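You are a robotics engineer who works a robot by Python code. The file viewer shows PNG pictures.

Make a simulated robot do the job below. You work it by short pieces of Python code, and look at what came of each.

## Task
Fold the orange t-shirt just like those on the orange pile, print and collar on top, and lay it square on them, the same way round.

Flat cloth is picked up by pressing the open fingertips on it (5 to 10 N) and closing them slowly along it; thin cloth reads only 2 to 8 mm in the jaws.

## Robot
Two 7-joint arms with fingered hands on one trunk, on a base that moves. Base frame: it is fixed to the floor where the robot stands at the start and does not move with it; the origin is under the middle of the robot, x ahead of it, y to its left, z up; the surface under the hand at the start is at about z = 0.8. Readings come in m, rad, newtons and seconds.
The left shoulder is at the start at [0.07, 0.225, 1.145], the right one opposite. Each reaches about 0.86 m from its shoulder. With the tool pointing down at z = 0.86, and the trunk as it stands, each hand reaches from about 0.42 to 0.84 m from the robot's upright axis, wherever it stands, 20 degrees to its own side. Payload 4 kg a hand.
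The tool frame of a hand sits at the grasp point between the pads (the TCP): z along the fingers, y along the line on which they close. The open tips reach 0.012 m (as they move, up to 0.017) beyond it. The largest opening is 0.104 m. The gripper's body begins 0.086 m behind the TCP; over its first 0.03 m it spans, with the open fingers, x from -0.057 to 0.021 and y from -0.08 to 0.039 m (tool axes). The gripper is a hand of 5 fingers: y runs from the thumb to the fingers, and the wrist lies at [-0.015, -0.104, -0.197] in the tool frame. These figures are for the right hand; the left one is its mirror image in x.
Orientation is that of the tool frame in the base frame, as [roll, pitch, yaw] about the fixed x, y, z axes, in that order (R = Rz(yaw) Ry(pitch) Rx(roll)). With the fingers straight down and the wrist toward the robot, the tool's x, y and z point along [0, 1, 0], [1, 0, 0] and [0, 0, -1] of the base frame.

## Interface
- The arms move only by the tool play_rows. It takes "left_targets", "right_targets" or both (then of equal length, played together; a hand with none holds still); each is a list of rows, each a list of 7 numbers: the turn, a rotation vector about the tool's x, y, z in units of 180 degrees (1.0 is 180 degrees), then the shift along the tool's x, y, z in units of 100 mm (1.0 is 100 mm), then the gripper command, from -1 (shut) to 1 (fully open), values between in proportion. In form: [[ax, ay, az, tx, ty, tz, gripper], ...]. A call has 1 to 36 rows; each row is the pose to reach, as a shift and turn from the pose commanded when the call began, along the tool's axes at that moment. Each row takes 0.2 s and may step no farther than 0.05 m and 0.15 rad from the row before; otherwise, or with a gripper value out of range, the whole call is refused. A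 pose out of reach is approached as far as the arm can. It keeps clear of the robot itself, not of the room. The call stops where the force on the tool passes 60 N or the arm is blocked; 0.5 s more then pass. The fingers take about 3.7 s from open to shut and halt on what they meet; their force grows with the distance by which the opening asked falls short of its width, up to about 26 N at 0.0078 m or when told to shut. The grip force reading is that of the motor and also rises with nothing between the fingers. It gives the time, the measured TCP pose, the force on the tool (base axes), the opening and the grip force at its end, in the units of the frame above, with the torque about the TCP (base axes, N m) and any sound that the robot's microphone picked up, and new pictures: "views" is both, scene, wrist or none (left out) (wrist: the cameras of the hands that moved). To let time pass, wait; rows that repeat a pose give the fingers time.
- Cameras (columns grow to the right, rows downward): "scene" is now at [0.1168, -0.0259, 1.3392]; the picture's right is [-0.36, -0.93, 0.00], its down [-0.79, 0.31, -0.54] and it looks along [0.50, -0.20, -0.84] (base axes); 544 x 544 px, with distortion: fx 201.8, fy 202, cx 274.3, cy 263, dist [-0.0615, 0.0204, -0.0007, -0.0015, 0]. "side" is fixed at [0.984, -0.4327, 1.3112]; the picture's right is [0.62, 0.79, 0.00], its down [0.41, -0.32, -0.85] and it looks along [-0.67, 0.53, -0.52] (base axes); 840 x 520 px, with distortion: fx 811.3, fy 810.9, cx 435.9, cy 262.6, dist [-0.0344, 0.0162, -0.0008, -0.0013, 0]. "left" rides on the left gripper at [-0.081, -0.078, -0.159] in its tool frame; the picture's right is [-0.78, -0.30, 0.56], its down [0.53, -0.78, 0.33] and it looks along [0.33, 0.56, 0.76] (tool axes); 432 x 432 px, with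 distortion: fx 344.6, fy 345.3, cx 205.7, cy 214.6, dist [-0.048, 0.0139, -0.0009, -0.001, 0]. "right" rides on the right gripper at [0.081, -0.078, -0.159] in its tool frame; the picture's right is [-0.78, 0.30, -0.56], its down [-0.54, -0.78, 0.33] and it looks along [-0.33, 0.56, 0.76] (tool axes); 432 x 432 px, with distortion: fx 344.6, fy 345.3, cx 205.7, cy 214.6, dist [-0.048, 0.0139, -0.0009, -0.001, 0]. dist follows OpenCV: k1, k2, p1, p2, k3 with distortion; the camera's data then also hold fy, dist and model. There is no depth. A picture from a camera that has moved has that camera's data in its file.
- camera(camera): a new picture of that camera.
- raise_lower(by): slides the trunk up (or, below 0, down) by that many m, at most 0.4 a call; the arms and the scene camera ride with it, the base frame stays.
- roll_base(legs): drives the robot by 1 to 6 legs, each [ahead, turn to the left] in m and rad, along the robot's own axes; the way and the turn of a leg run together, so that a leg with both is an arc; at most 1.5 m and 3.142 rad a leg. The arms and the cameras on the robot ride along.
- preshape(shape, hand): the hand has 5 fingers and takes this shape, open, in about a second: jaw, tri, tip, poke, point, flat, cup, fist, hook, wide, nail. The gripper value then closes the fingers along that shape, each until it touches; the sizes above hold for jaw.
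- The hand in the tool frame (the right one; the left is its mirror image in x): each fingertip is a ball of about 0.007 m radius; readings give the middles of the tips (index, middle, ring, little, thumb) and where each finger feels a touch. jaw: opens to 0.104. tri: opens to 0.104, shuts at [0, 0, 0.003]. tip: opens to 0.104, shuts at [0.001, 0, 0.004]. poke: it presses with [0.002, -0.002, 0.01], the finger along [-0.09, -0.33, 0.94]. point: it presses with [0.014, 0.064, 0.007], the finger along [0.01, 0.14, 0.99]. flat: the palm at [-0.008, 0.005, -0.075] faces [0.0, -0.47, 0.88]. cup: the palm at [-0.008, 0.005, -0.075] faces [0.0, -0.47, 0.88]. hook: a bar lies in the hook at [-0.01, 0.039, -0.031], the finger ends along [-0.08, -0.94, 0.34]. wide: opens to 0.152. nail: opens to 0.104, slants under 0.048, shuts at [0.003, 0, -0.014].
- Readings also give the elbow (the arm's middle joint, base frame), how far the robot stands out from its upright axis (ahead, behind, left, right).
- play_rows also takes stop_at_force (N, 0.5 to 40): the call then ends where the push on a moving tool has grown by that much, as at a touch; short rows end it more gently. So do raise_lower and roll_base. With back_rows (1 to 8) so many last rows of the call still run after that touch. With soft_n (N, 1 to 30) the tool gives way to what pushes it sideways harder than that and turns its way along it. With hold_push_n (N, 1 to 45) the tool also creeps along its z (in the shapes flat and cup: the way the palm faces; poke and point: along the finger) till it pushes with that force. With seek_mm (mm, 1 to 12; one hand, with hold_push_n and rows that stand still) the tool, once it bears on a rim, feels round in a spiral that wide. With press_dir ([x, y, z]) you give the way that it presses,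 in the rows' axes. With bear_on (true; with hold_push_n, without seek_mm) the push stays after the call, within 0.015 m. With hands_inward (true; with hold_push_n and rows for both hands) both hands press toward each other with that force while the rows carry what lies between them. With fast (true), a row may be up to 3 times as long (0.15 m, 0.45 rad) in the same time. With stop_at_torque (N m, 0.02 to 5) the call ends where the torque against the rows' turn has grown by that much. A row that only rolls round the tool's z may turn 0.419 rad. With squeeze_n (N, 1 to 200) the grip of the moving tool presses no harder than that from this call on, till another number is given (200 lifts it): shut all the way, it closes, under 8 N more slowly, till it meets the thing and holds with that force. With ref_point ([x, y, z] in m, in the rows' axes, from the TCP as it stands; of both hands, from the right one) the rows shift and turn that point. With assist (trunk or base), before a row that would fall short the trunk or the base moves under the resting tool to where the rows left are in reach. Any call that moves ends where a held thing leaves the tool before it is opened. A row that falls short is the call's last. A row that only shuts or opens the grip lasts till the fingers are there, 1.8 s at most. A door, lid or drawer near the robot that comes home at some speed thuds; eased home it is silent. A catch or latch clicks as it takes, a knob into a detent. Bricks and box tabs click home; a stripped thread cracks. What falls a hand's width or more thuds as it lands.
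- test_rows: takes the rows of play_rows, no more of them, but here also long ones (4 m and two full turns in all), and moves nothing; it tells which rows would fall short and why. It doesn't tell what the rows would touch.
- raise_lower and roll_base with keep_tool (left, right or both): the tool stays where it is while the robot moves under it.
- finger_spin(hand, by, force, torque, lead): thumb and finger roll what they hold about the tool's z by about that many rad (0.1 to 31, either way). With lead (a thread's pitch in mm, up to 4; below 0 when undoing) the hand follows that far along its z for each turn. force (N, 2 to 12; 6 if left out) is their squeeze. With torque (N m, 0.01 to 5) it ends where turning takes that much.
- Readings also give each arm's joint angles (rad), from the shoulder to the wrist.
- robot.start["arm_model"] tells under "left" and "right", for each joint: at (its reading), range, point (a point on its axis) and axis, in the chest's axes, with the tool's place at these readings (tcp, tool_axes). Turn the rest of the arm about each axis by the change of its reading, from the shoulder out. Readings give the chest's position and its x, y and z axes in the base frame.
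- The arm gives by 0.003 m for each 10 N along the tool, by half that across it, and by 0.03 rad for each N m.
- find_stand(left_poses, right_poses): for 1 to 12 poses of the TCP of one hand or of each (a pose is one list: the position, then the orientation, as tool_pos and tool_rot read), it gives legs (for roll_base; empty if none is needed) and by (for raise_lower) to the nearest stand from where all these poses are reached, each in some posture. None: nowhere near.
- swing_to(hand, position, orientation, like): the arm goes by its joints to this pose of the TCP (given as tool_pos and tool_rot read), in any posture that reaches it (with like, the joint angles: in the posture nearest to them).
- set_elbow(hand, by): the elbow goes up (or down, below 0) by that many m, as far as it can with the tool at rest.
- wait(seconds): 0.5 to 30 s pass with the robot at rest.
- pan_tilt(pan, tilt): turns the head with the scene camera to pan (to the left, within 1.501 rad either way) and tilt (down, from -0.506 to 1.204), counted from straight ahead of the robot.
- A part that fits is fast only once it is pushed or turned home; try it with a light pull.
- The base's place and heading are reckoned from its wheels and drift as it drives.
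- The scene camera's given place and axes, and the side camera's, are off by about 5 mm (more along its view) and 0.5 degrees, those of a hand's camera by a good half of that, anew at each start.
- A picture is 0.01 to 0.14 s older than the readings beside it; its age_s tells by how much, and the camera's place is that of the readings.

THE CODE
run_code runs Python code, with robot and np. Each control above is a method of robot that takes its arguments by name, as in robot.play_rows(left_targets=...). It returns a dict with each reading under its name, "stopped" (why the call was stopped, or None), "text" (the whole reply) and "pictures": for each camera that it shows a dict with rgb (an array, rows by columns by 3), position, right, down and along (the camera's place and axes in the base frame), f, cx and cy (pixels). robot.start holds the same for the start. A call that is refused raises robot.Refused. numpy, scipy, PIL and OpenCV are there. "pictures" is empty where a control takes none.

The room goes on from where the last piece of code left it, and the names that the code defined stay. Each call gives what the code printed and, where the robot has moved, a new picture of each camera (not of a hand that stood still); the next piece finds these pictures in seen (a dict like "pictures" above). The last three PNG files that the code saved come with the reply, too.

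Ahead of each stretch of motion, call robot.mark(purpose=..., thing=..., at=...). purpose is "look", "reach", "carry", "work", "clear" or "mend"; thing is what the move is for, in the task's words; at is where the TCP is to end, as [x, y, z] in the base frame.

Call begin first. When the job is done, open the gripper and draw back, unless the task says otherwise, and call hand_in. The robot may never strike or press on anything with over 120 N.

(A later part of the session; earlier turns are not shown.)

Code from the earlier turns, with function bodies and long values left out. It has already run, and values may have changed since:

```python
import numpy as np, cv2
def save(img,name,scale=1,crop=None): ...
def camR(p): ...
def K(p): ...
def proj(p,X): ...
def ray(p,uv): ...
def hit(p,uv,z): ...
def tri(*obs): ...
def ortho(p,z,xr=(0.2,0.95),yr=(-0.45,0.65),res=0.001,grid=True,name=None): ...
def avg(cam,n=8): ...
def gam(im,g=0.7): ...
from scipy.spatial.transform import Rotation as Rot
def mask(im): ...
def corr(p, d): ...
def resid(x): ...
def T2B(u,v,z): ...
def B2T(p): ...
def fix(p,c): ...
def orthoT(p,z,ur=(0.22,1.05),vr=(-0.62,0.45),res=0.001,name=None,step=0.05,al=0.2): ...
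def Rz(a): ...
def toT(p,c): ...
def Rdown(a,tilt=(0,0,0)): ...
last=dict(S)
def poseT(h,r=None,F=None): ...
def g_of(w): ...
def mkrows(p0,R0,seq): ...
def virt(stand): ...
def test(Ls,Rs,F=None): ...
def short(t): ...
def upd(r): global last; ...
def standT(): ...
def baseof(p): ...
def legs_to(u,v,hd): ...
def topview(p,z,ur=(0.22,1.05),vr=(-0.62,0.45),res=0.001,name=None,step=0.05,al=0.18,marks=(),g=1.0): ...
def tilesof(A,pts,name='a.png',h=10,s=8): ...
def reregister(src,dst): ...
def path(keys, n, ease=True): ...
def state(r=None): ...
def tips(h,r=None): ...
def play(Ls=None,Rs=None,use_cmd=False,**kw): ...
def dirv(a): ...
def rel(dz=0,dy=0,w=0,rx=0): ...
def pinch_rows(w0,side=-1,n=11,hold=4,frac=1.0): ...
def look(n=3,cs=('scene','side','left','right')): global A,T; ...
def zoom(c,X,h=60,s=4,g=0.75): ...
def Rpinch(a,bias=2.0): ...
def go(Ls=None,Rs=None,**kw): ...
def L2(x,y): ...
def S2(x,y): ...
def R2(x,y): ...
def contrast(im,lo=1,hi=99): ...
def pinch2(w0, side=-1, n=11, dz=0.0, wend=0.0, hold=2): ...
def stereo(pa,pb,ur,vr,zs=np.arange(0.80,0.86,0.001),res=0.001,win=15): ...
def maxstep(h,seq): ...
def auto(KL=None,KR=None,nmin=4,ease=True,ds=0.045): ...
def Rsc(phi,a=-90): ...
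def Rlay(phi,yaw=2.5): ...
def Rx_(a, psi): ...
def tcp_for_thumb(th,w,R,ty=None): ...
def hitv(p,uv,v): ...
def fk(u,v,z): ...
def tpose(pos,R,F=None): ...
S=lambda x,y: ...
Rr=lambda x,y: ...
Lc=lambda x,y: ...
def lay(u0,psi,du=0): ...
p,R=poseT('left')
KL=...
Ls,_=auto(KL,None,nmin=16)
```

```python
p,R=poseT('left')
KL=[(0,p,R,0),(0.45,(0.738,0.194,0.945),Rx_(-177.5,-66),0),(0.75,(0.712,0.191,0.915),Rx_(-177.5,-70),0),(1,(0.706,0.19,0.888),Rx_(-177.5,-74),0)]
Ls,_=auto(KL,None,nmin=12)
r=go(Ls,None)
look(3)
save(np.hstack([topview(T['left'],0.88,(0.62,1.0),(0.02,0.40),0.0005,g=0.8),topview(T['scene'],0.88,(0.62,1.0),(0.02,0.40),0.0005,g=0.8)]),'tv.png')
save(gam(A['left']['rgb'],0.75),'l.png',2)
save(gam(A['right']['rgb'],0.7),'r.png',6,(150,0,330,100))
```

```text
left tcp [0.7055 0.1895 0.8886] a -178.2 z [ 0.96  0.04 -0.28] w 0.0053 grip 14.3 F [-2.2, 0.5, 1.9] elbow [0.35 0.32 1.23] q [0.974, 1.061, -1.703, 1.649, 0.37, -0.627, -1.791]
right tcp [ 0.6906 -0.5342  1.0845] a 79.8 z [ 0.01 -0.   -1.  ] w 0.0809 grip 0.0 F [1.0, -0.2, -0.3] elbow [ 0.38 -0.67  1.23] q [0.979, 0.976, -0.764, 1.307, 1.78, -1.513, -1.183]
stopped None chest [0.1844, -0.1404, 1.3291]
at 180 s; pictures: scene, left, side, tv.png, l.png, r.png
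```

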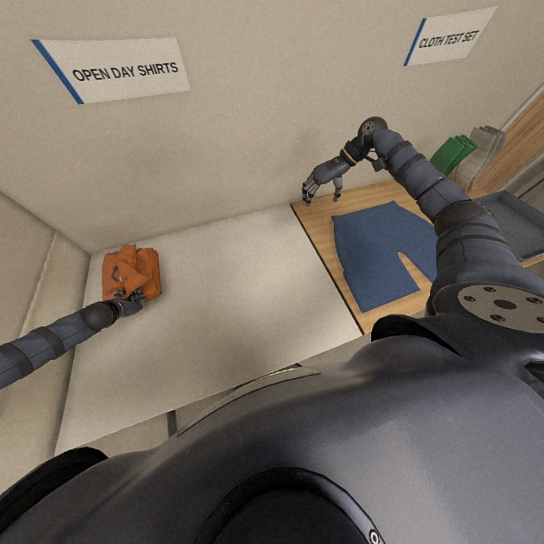

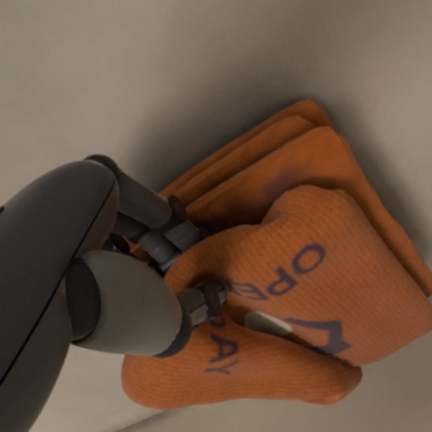

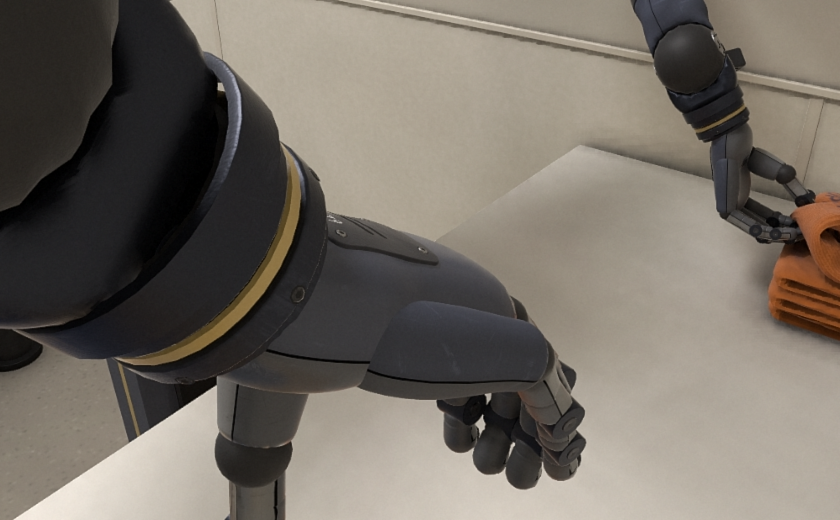

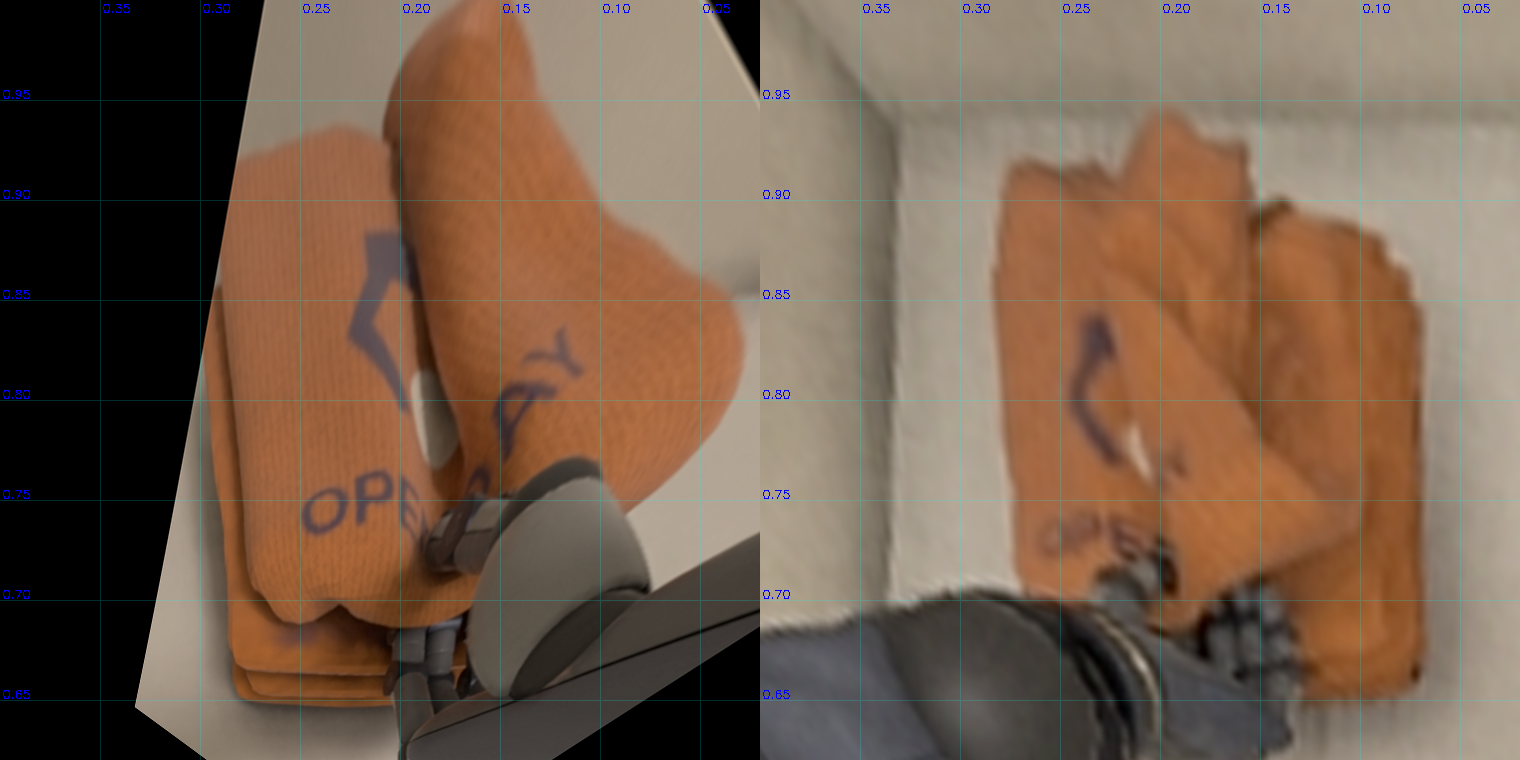

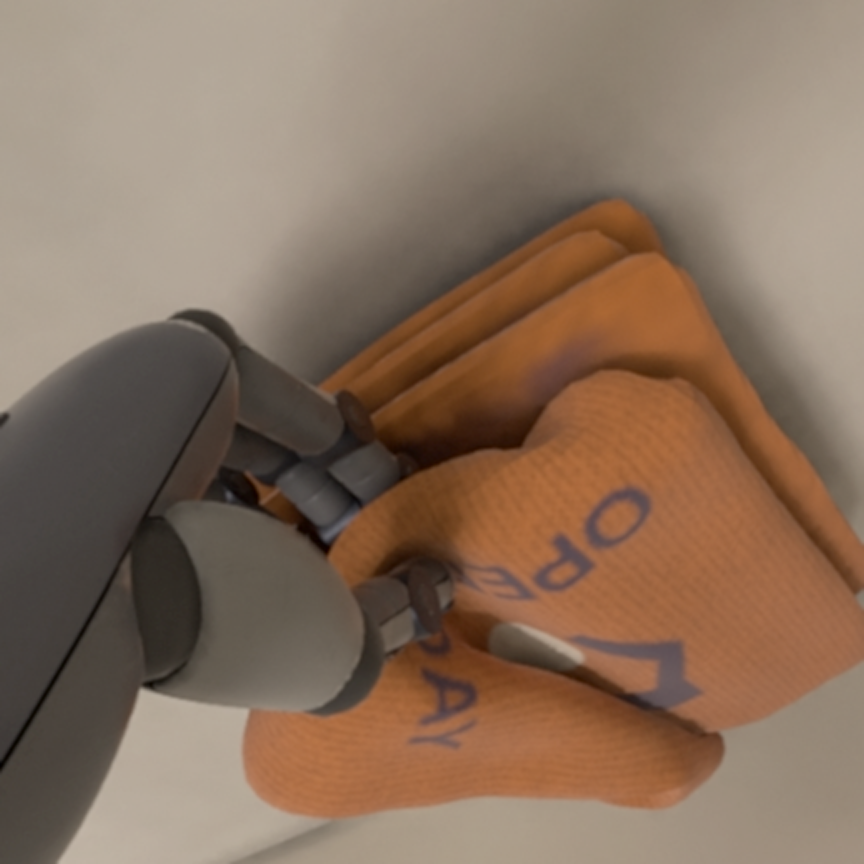

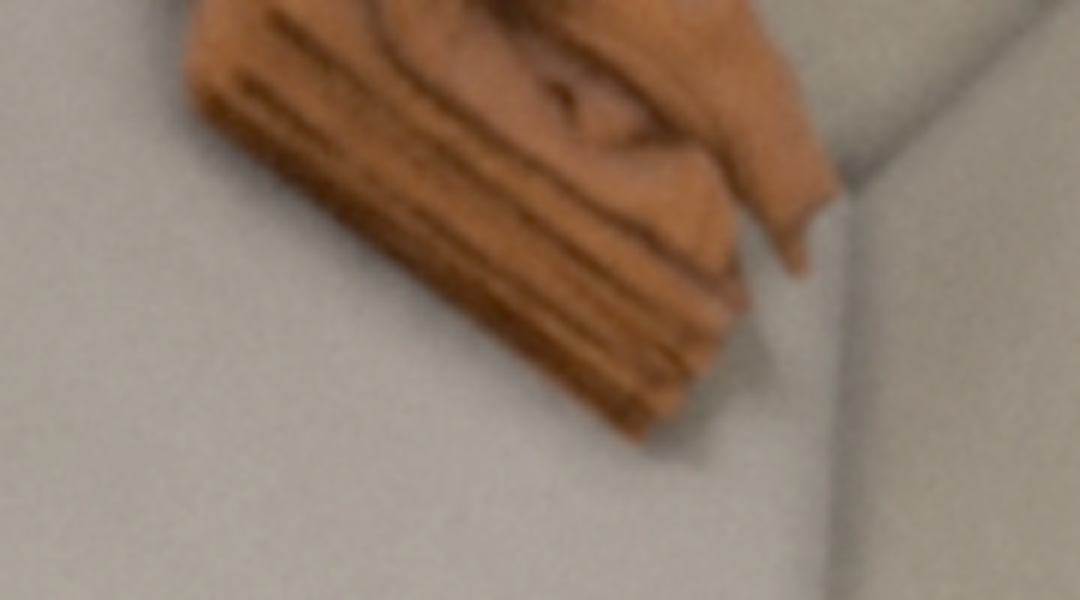

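```python
p,R=poseT('left')
Rl=Rx_(-180,-74)
Ls=[(np.array((0.705,0.193,0.885)),Rx_(-179,-74),0.0),(np.array((0.705,0.196,0.884)),Rl,0.0),(np.array((0.705,0.196,0.886)),Rl,0.018),(np.array((0.705,0.196,0.888)),Rl,0.03),(np.array((0.705,0.196,0.889)),Rl,0.038),(np.array((0.703,0.196,0.889)),Rl,0.04),
    (np.array((0.695,0.196,0.888)),Rl,0.042),(np.array((0.68,0.196,0.887)),Rl,0.044),(np.array((0.662,0.195,0.887)),Rl,0.046),(np.array((0.648,0.193,0.892)),Rl,0.046),(np.array((0.64,0.19,0.905)),Rl,0.046)]
robot.mark(purpose='clear',thing='folded orange t-shirt',at=baseof((0.64,0.19,0.905)))
r=go(Ls,None)
look(3)
save(np.hstack([topview(T['left'],0.875,(0.62,1.0),(0.02,0.40),0.0005,g=0.8),topview(T['scene'],0.875,(0.62,1.0),(0.02,0.40),0.0005,g=0.8)]),'tv.png')
save(gam(A['left']['rgb'],0.75),'l.png',2)
save(np.hstack([cv2.resize(gam(A['right']['rgb'],0.7)[0:100,160:310],None,fx=6,fy=6,interpolation=cv2.INTER_CUBIC),cv2.resize(gam(A['side']['rgb'],0.8)[160:360,720:840],None,fx=3,fy=3,interpolation=cv2.INTER_CUBIC)]),'r.png')
```

```text
left tcp [0.64   0.1904 0.9046] a 179.7 z [ 0.96  0.   -0.28] w 0.0467 grip 0.1 F [-2.2, 0.6, 0.2] elbow [0.3  0.35 1.25] q [0.895, 1.23, -1.686, 1.887, 0.232, -0.658, -1.723]
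right tcp [ 0.6908 -0.5341  1.0848] a 79.8 z [ 0.01 -0.   -1.  ] w 0.0809 grip 0.1 F [0.6, -0.1, 0.2] elbow [ 0.38 -0.67  1.23] q [0.979, 0.974, -0.764, 1.306, 1.78, -1.515, -1.183]
stopped None chest [0.1845, -0.1402, 1.3291]
at 183 s; pictures: scene, left, side, tv.png, l.png, r.png
```

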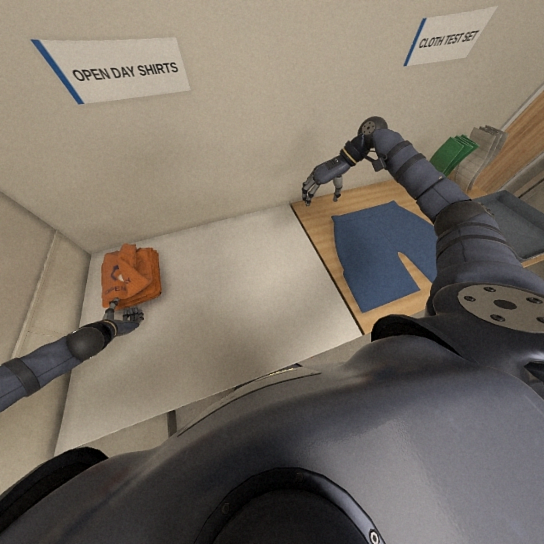

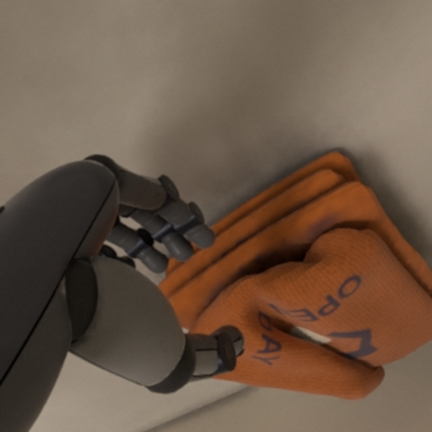

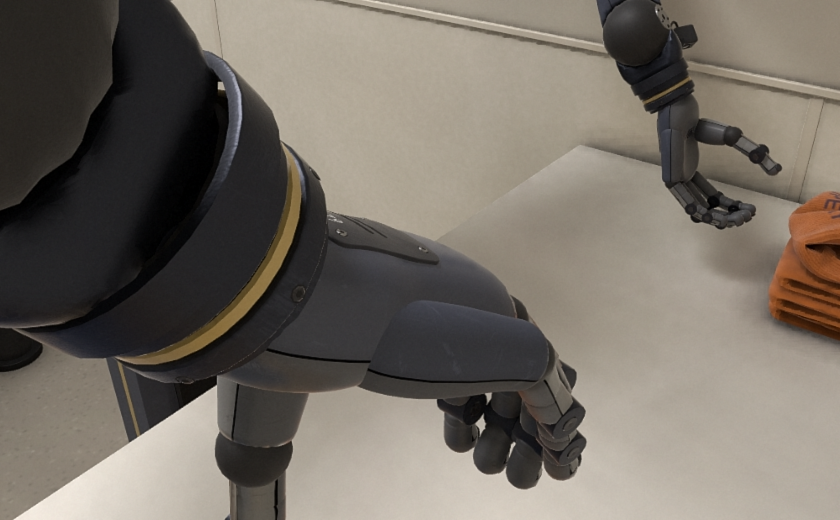

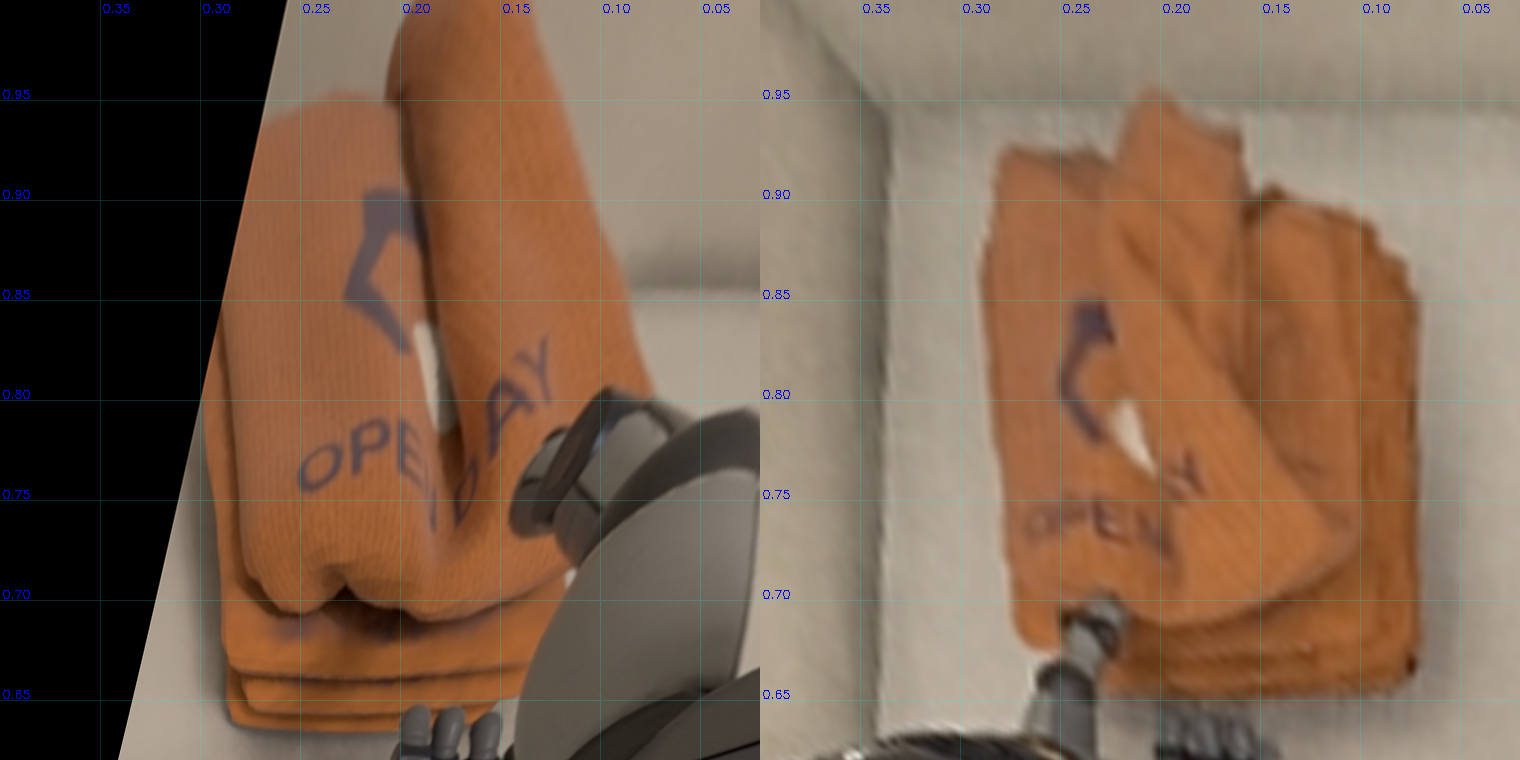

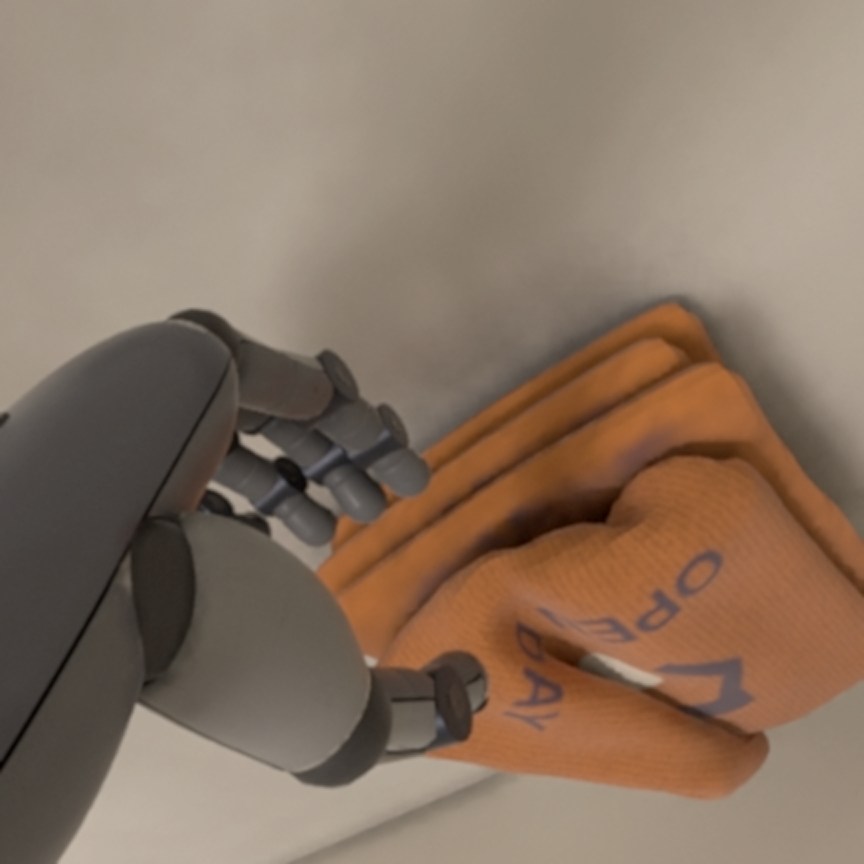

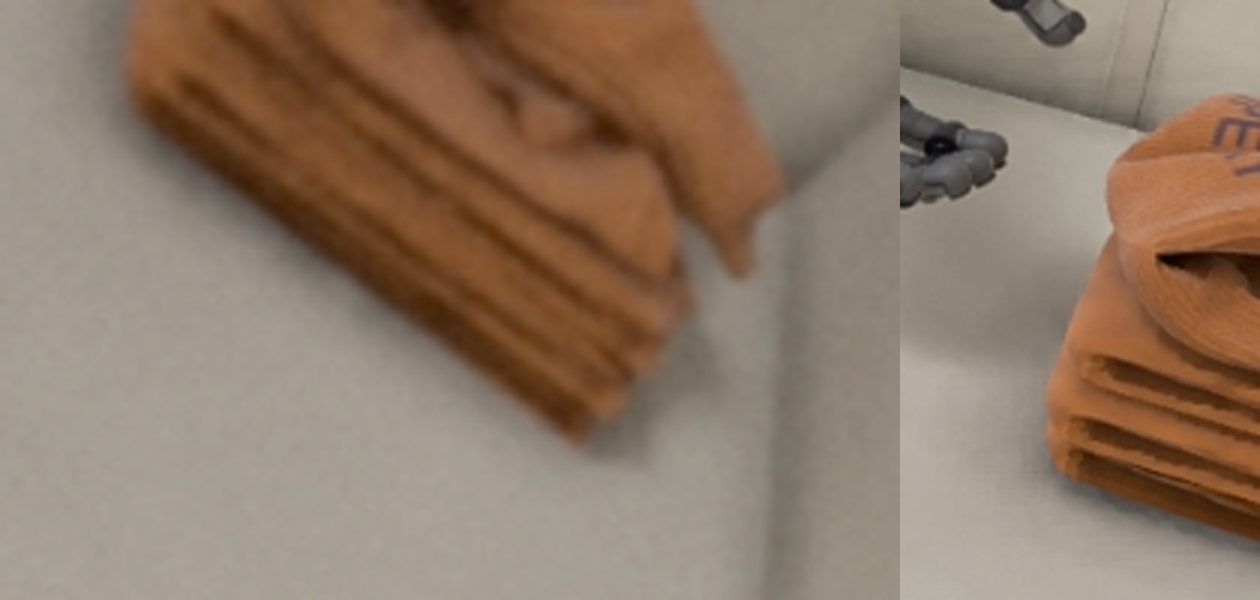

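```python
look(8,('scene','right','left','side'))
def sharp(im,k=1.0,s=1.0):
    f=im.astype(np.float32); return np.clip(f+k*(f-cv2.GaussianBlur(f,(0,0),s)),0,255).astype(np.uint8)
def lum(im,lo,hi):
    g=im[...,0].astype(np.float32); return np.dstack([np.clip((g-lo)/(hi-lo)*255,0,255).astype(np.uint8)]*3)
c=A['scene']['rgb'][235:320,90:175]
save(np.hstack([sharp(gam(c,0.85),1.2),lum(sharp(c,1.2),90,200)]),'sc.png',9)
save(sharp(gam(A['right']['rgb'],0.7),1.2,1.3)[0:90,170:310],'r.png',8)
save(gam(A['left']['rgb'],0.75)[200:420,170:432],'l.png',4)
```

```text
at 183 s; pictures: sc.png, r.png, l.png
```

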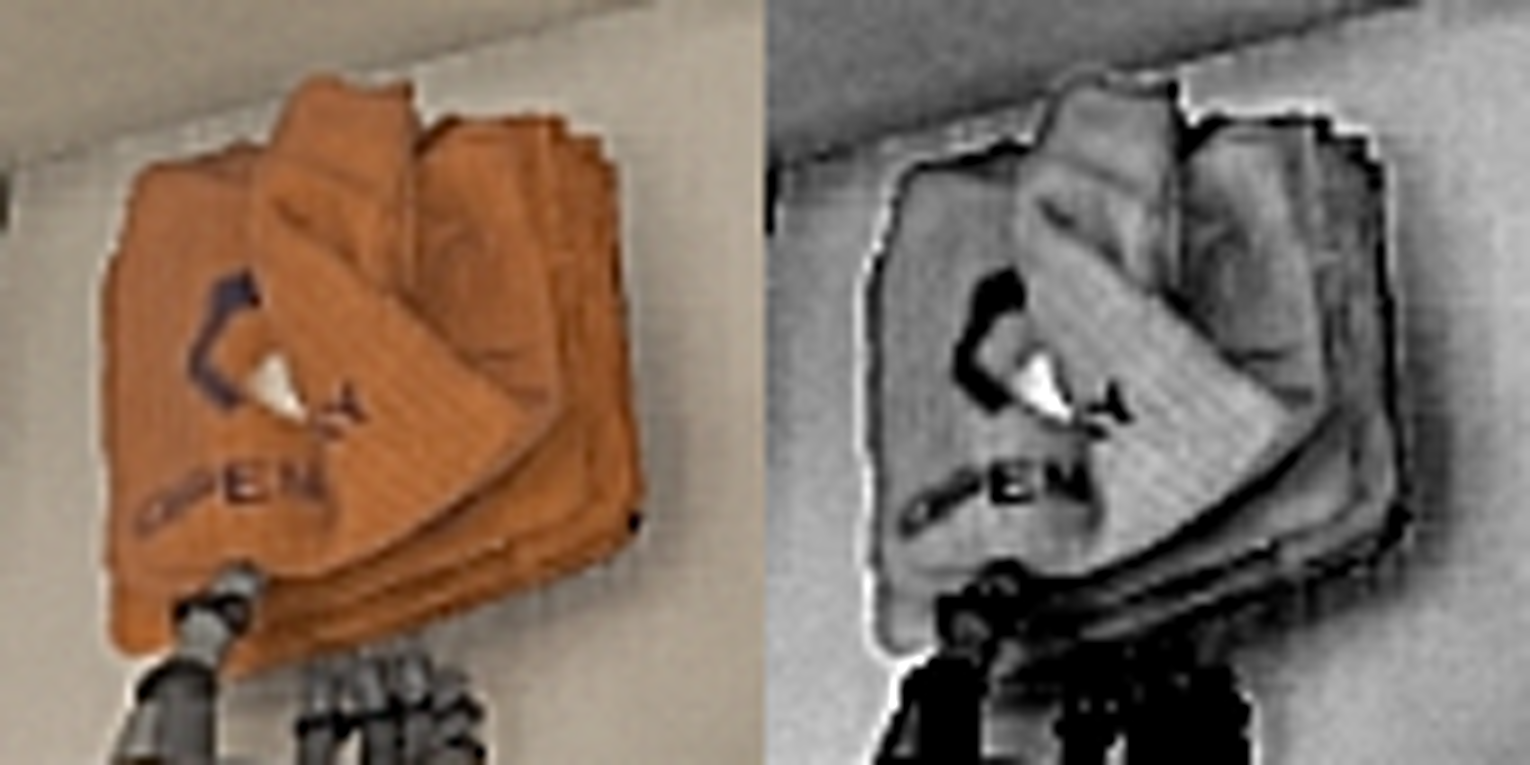

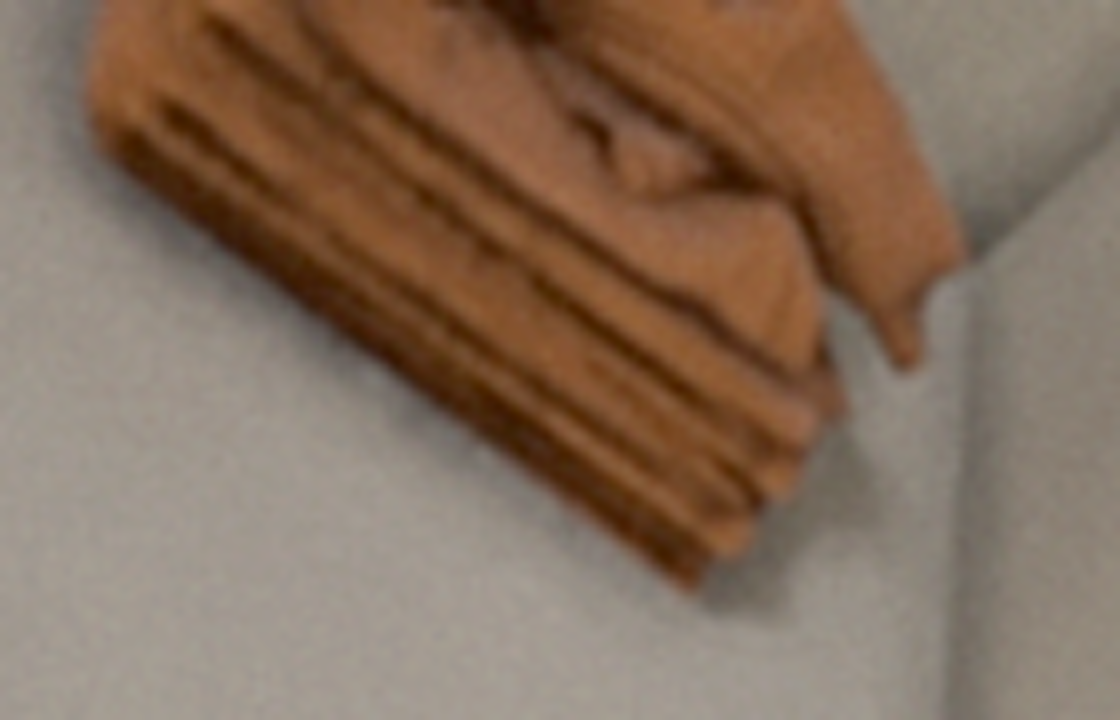

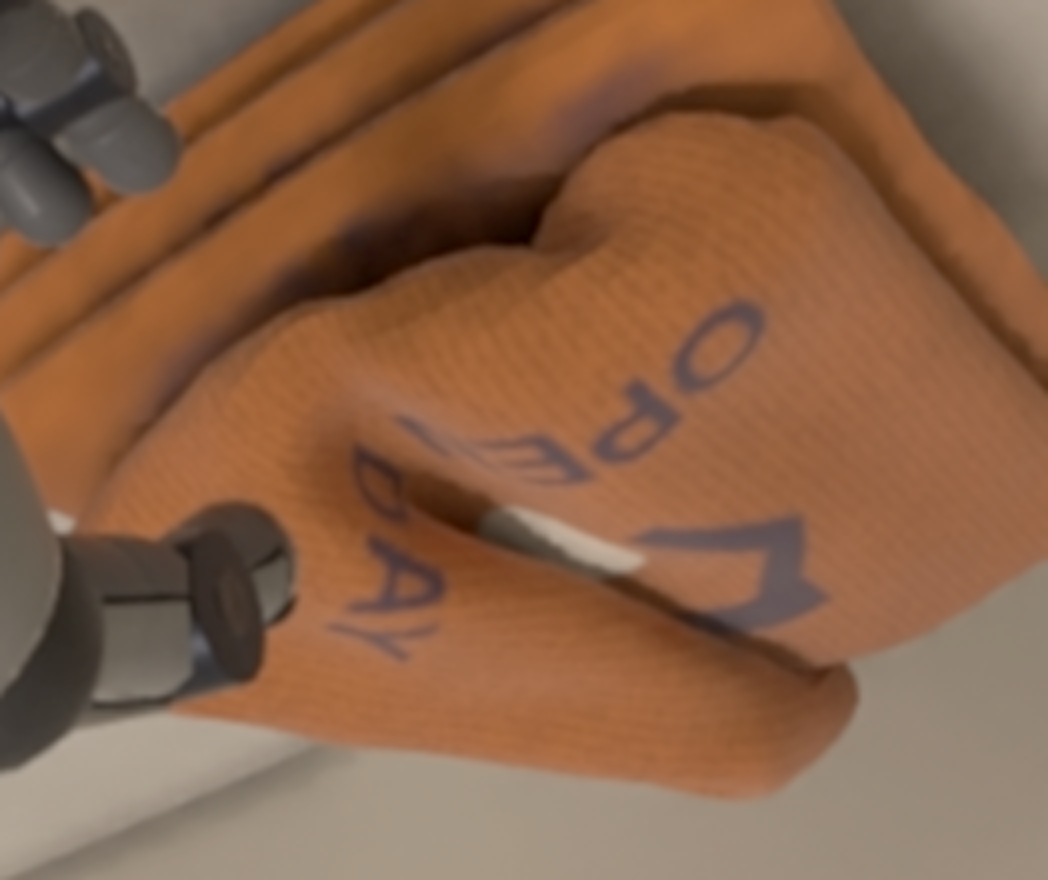

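```python
S=lambda x,y:(T['scene'],(90+(x+.5)/9-.5,235+(y+.5)/9-.5))
Rr=lambda x,y:(T['right'],(170+(x+.5)/8-.5,(y+.5)/8-.5))
Lc=lambda x,y:(T['left'],(170+(x+.5)/4-.5,200+(y+.5)/4-.5))
print('shoulder',tri(S(320,78),Rr(965,255)))
print('neck',tri(S(410,88),Rr(910,370)))
print('hem corner',tri(S(520,125),Rr(815,365)))
print('hem bump',tri(S(440,125),Rr(785,200)))
print('Y',tri(S(345,410),Lc(385,635)))
print('O',tri(S(155,515),Lc(720,345)))
print('E',tri(S(245,485),Lc(540,460)))
print('logo top',tri(S(228,272),Lc(828,598)))
print('logo left',tri(S(188,360),Lc(803,518)))
print('edge top',tri(S(255,210),Lc(760,795)),tri(S(255,210),Lc(855,690)))
print('fold left corner',tri(S(115,580),Lc(800,118)))
print('dent',tri(S(215,560),Lc(535,245)))
print('left shoulder',[hit(*S(145,170),z).round(3) for z in (0.86,0.87,0.88)])
print('fold right corner',[hit(*S(555,420),z).round(3) for z in (0.865,0.88,0.9)])
print('fold right corner side',tri(S(520,440),(T['side'],(720+(1160-900)/3,160+255/3))))
```

```text
shoulder (array([0.9349, 0.1917, 0.8893]), array([0.0012, 0.0012]))
neck (array([0.9374, 0.1646, 0.8662]), array([0.0014, 0.0014]))
hem corner (array([0.892 , 0.1126, 0.874 ]), array([0.0012, 0.0012]))
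hem bump (array([0.8649, 0.1287, 0.9024]), array([0.0077, 0.0077]))
Y (array([0.7354, 0.1666, 0.9117]), array([0.0022, 0.0022]))
O (array([0.722 , 0.2451, 0.8986]), array([0.0019, 0.0019]))
E (array([0.7213, 0.2095, 0.9023]), array([0.0023, 0.0023]))
logo top (array([0.8343, 0.2255, 0.898 ]), array([0.0035, 0.0035]))
logo left (array([0.7903, 0.2354, 0.9006]), array([0.0017, 0.0017]))
edge top (array([0.8338, 0.1948, 0.9293]), array([0.0031, 0.0031])) (array([0.8608, 0.2152, 0.9055]), array([0.0074, 0.0074]))
fold left corner (array([0.7152, 0.2759, 0.873 ]), array([0.0012, 0.0012]))
dent (array([0.7023, 0.2301, 0.8812]), array([0.0014, 0.0014]))
left shoulder [array([0.939, 0.288, 0.86 ]), array([0.929, 0.28 , 0.87 ]), array([0.919, 0.273, 0.88 ])]
fold right corner [array([0.733, 0.107, 0.865]), array([0.722, 0.1  , 0.88 ]), array([0.708, 0.091, 0.9  ])]
fold right corner side (array([0.7136, 0.1115, 0.8907]), array([0.0032, 0.0032]))
at 183 s; pictures: none, as the robot has not moved
```

```python
def Rlean(a,th,psi=0):
    # yaw a, then lean the wrist toward the robot (-u) by th degrees
    return Rot.from_rotvec([0,np.radians(-th),0]).as_matrix()@Rx_(a,psi)
print(Rlean(-90,45).round(2))
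p,R=poseT('left')
def chain(keys):
    out=[]
    for k in keys: out.append(k)
    return out
for dz in (0,0.1,0.18):
  for a,th in ((-90,30),(-90,45),(-90,55),(-60,40),(-45,35),(0,35),(0,50)):
    Rr_=Rlean(a,th)
    o=np.array([0,0,dz])
    Ls=[(np.array((0.68,0.19,0.98))+o/2,Rlean(-135,55,0) ,0.02),(np.array((0.76,0.21,0.97))+o,Rlean(min(a,-80),th),0.01),(np.array((0.85,0.235,0.91))+o,Rr_,0.01),(np.array((0.87,0.235,0.89))+o,Rr_,0.01),(np.array((0.87,0.12,0.89))+o,Rr_,0.01)]
    print(dz,a,th,short(test(Ls,None))[:150])
```

```text
[[ 0.71  0.    0.71]
 [ 0.   -1.    0.  ]
 [ 0.71  0.   -0.71]]
0 -90 30 left hand would fall short: row 3, 4, 5 (row 3: the arm is stretched; short by 0.041 m and 0.0 rad; the last pose is in reach with the trunk moved by 
0 -90 45 left hand would fall short: row 3, 4, 5 (row 3: the arm is stretched; short by 0.017 m and 0.0 rad; another posture of the arm reaches the last pose; 
0 -90 55 left hand would fall short: row 3, 4, 5 (row 3: joint 7 at its end (1 is at the shoulder); short by 0.007 m and 0.0 rad; another posture of the arm re
0 -60 40 left hand would fall short: row 4, 5 (row 4: the arm is stretched; short by 0.029 m and 0.0 rad; another posture of the arm reaches the last pose; wit
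0 -45 35 left hand would fall short: row 4 (row 4: the arm is stretched; short by 0.016 m and 0.0 rad; another posture of the arm reaches the last pose; with a
0 0 35 left hand would fall short: row 3, 5 (row 3: joint 3, 7 at its end (1 is at the shoulder); short by 0.009 m and 0.506 rad; another posture of the arm 
0 0 50 left hand would fall short: row 3, 5 (row 3: joint 3, 7 at its end (1 is at the shoulder); short by 0.002 m and 0.105 rad; another posture of the arm 
0.1 -90 30 left hand would fall short: row 3, 4, 5 (row 3: joint 4 at its end (1 is at the shoulder); short by 0.012 m and 0.0 rad; another posture of the arm re
0.1 -90 45 left hand would fall short: row 4 (row 4: the arm is stretched; short by 0.004 m and 0.0 rad; another posture of the arm reaches the last pose; with a
0.1 -90 55 every row is in reach
0.1 -60 40 every row is in reach
0.1 -45 35 every row is in reach
0.1 0 35 left hand would fall short: row 3, 4, 5 (row 3: joint 3, 7 at its end (1 is at the shoulder); short by 0.029 m and 1.361 rad; another posture of the a
0.1 0 50 left hand would fall short: row 3, 4, 5 (row 3: joint 3, 7 at its end (1 is at the shoulder); short by 0.015 m and 0.75 rad; another posture of the ar
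0.18 -90 30 left hand would fall short: row 4 (row 4: the arm is stretched; short by 0.025 m and 0.0 rad; another posture of the arm reaches the last pose; with a
0.18 -90 45 every row is in reach
0.18 -90 55 every row is in reach
0.18 -60 40 every row is in reach
0.18 -45 35 every row is in reach
0.18 0 35 left hand would fall short: row 3, 4, 5 (row 3: joint 3, 7 at its end (1 is at the shoulder); short by 0.045 m and 1.99 rad; another posture of the ar
0.18 0 50 left hand would fall short: row 3, 4, 5 (row 3: joint 3, 7 at its end (1 is at the shoulder); short by 0.026 m and 1.204 rad; another posture of the a
at 183 s; pictures: scene, side
```

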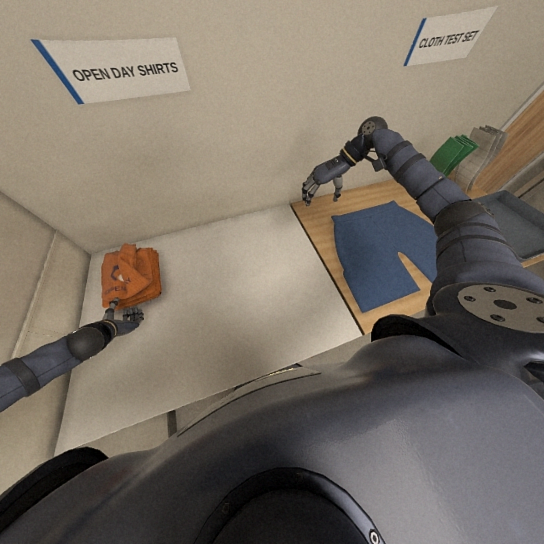

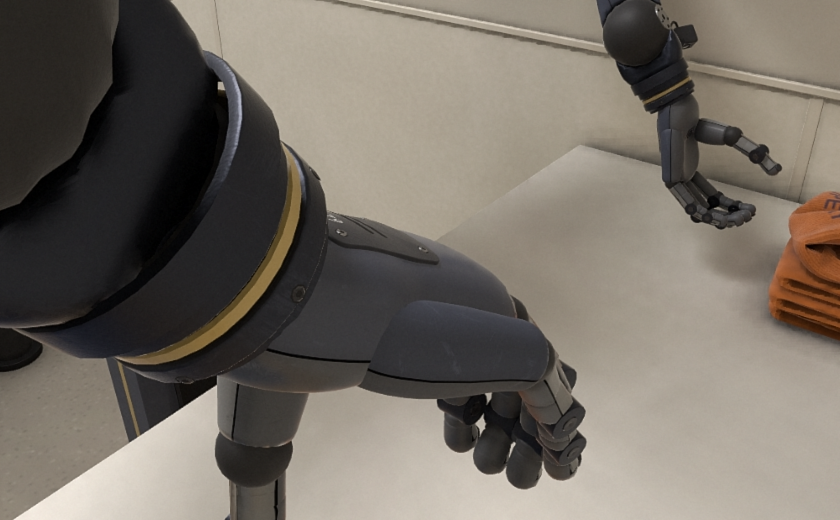

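```python
p,R=poseT('left')
Rs_=Rlean(-90,45)
KL=[(0,p,R,0.046),(0.4,(0.70,0.195,1.0),Rlean(-150,0,-55),0.03),(1,(0.83,0.235,1.11),Rs_,0.014)]
Ls,_=auto(KL,None,nmin=14)
robot.mark(purpose='mend',thing='pleat in the orange t-shirt',at=baseof((0.83,0.235,0.95)))
r=go(Ls,None)
if r is not None and r['stopped'] is None:
    r=upd(robot.raise_lower(by=-0.16)); state()
look(3)
save(gam(A['left']['rgb'],0.75),'l.png',2)
save(gam(A['scene']['rgb'],0.85),'sc.png',6,(30,160,180,310))
save(gam(A['right']['rgb'],0.7),'r.png',2)
print(tips('left').round(3))
```

```text
left tcp [0.8308 0.2348 1.1092] a -90.1 z [ 0.71  0.   -0.71] w 0.0144 grip 0.1 F [-3.2, 0.3, -1.1] elbow [0.39 0.3  1.26] q [1.173, 0.955, -1.054, 0.967, 2.112, -1.03, -2.145]
right tcp [ 0.6909 -0.534   1.0847] a 79.8 z [ 0.01 -0.   -1.  ] w 0.0809 grip 0.1 F [0.8, 0.0, 0.0] elbow [ 0.38 -0.67  1.23] q [0.979, 0.976, -0.764, 1.307, 1.78, -1.513, -1.183]
stopped None chest [0.1846, -0.14, 1.3291]
left tcp [0.8301 0.2347 0.9499] a -90.1 z [ 0.71  0.   -0.71] w 0.016 grip 0.0 F [-1.3, 1.3, -1.5] elbow [0.39 0.3  1.1 ] q [1.175, 0.958, -1.065, 0.97, 2.119, -1.023, -2.147]
right tcp [ 0.6902 -0.5341  0.926 ] a 79.8 z [ 0.01 -0.   -1.  ] w 0.0809 grip 0.1 F [-0.1, -0.7, 0.3] elbow [ 0.38 -0.67  1.07] q [0.976, 0.976, -0.761, 1.307, 1.778, -1.515, -1.183]
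stopped None chest [0.1842, -0.1401, 1.1707]
[[0.829 0.22  0.943]
 [0.84  0.221 0.955]
 [0.85  0.22  0.97 ]
 [0.852 0.217 0.989]
 [0.832 0.25  0.948]]
at 190 s; pictures: scene, right, left, side, l.png, sc.png, r.png
```

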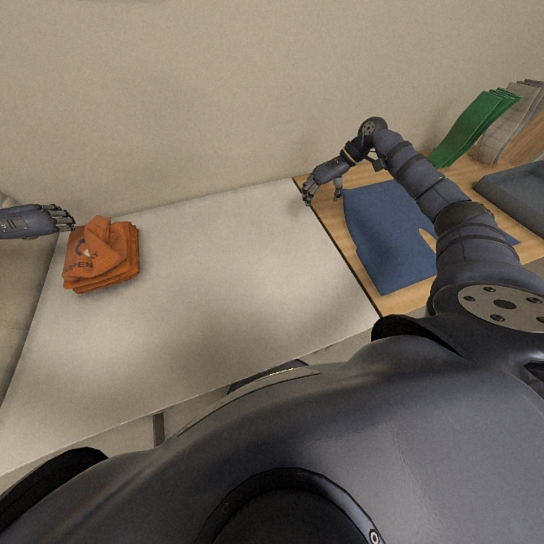

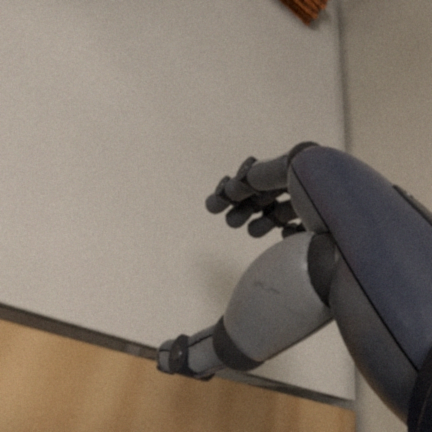

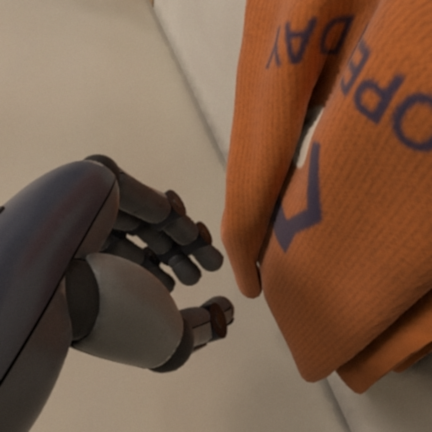

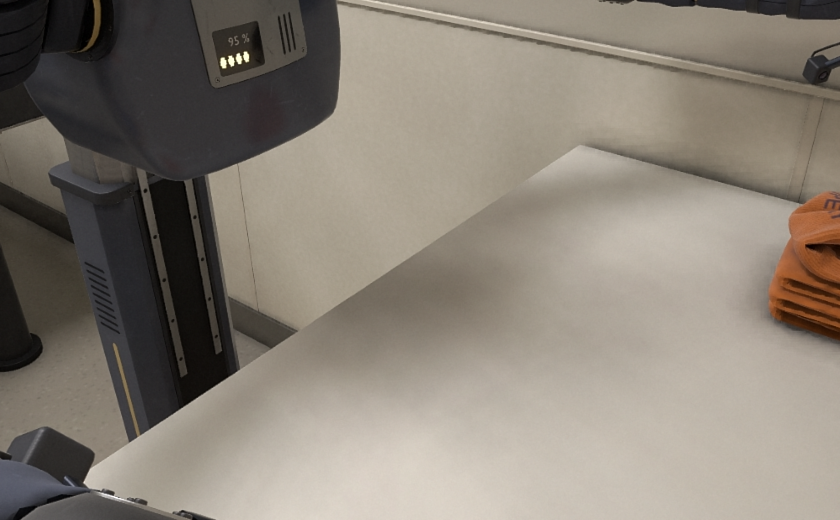

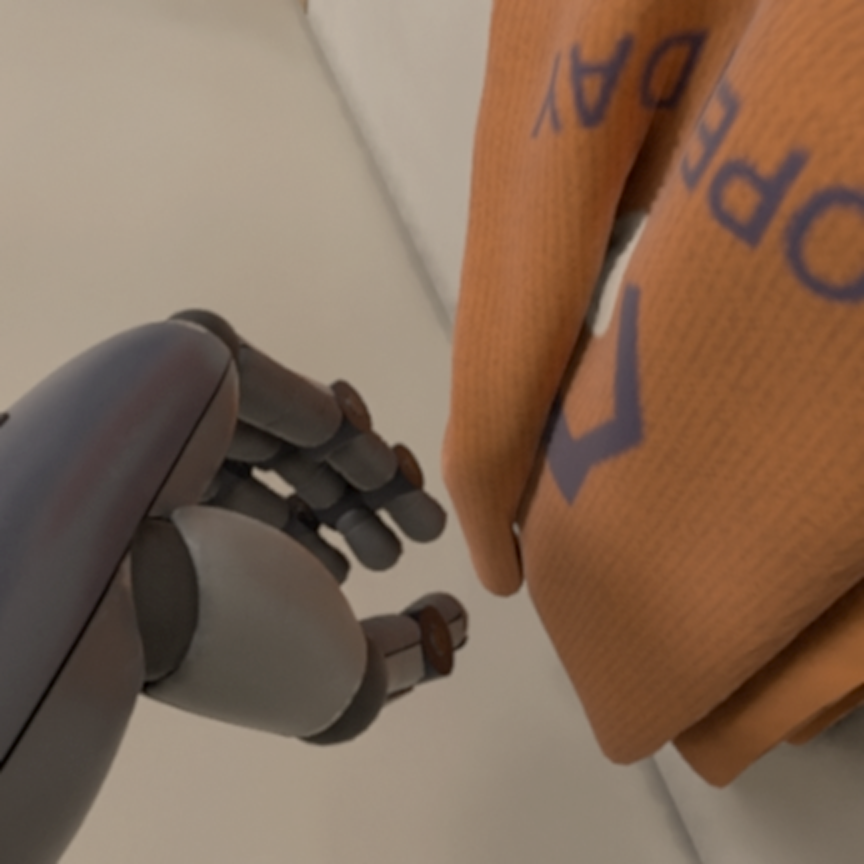

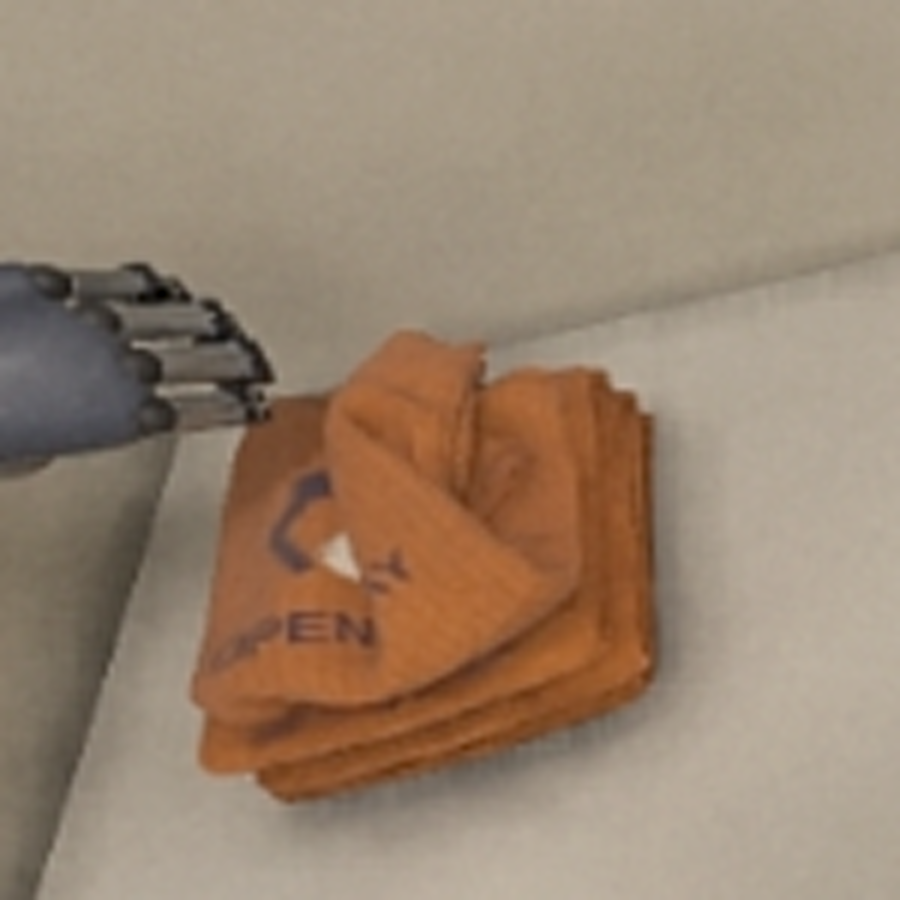

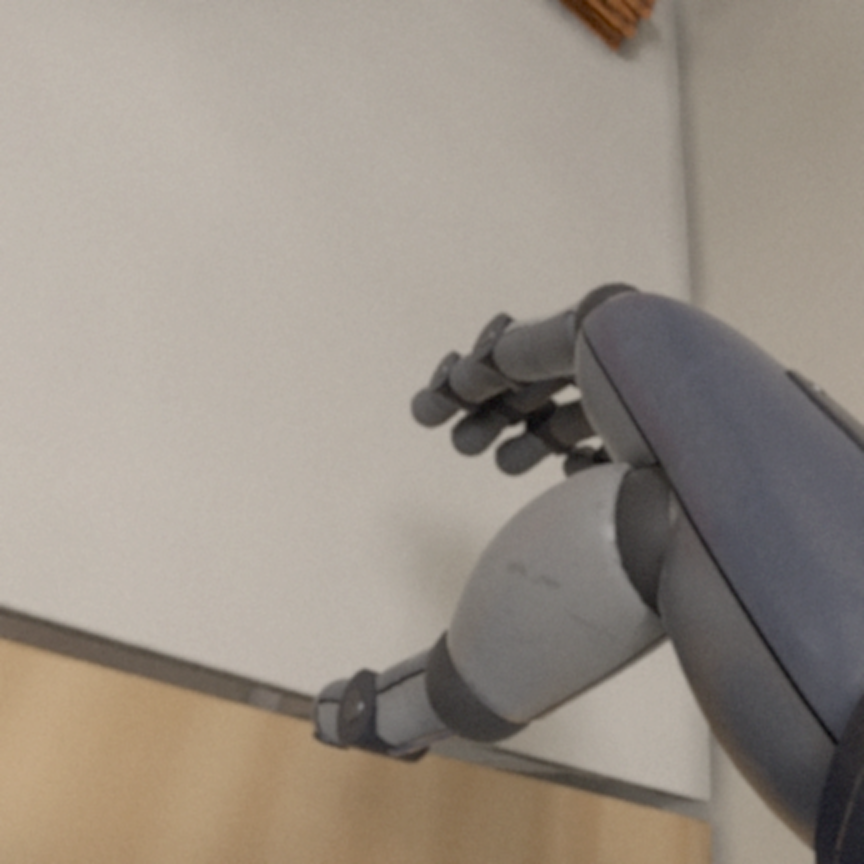

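```python
p,R=poseT('left')
KL=[(0,p,R,0.015),(0.2,(0.848,0.243,0.914),Rs_,0.015),(0.4,(0.85,0.2,0.911),Rs_,0.015),(0.6,(0.85,0.155,0.905),Rs_,0.015),(0.8,(0.85,0.112,0.897),Rs_,0.015),(1,(0.83,0.10,0.965),Rs_,0.015)]
Ls,_=auto(KL,None,nmin=22)
robot.mark(purpose='mend',thing='pleat in the orange t-shirt',at=baseof((0.83,0.10,0.965)))
r=go(Ls,None)
look(4)
save(gam(A['left']['rgb'],0.75),'l.png',2)
save(sharp(gam(A['scene']['rgb'],0.85)),'sc.png',7,(40,180,170,310))
```

```text
left tcp [0.83   0.0999 0.9653] a -90.1 z [ 0.7  -0.   -0.71] w 0.0167 grip 0.0 F [-0.6, 2.0, -0.8] elbow [0.4  0.3  1.11] q [1.25, 0.93, -1.227, 1.335, 1.929, -0.77, -1.723]
right tcp [ 0.6909 -0.534   0.9249] a 79.8 z [ 0.01 -0.   -1.  ] w 0.0809 grip 0.1 F [-0.4, 0.3, 0.2] elbow [ 0.38 -0.67  1.07] q [0.977, 0.974, -0.761, 1.306, 1.777, -1.517, -1.182]
stopped None chest [0.1846, -0.1402, 1.169]
at 195 s; pictures: scene, left, side, l.png, sc.png
```

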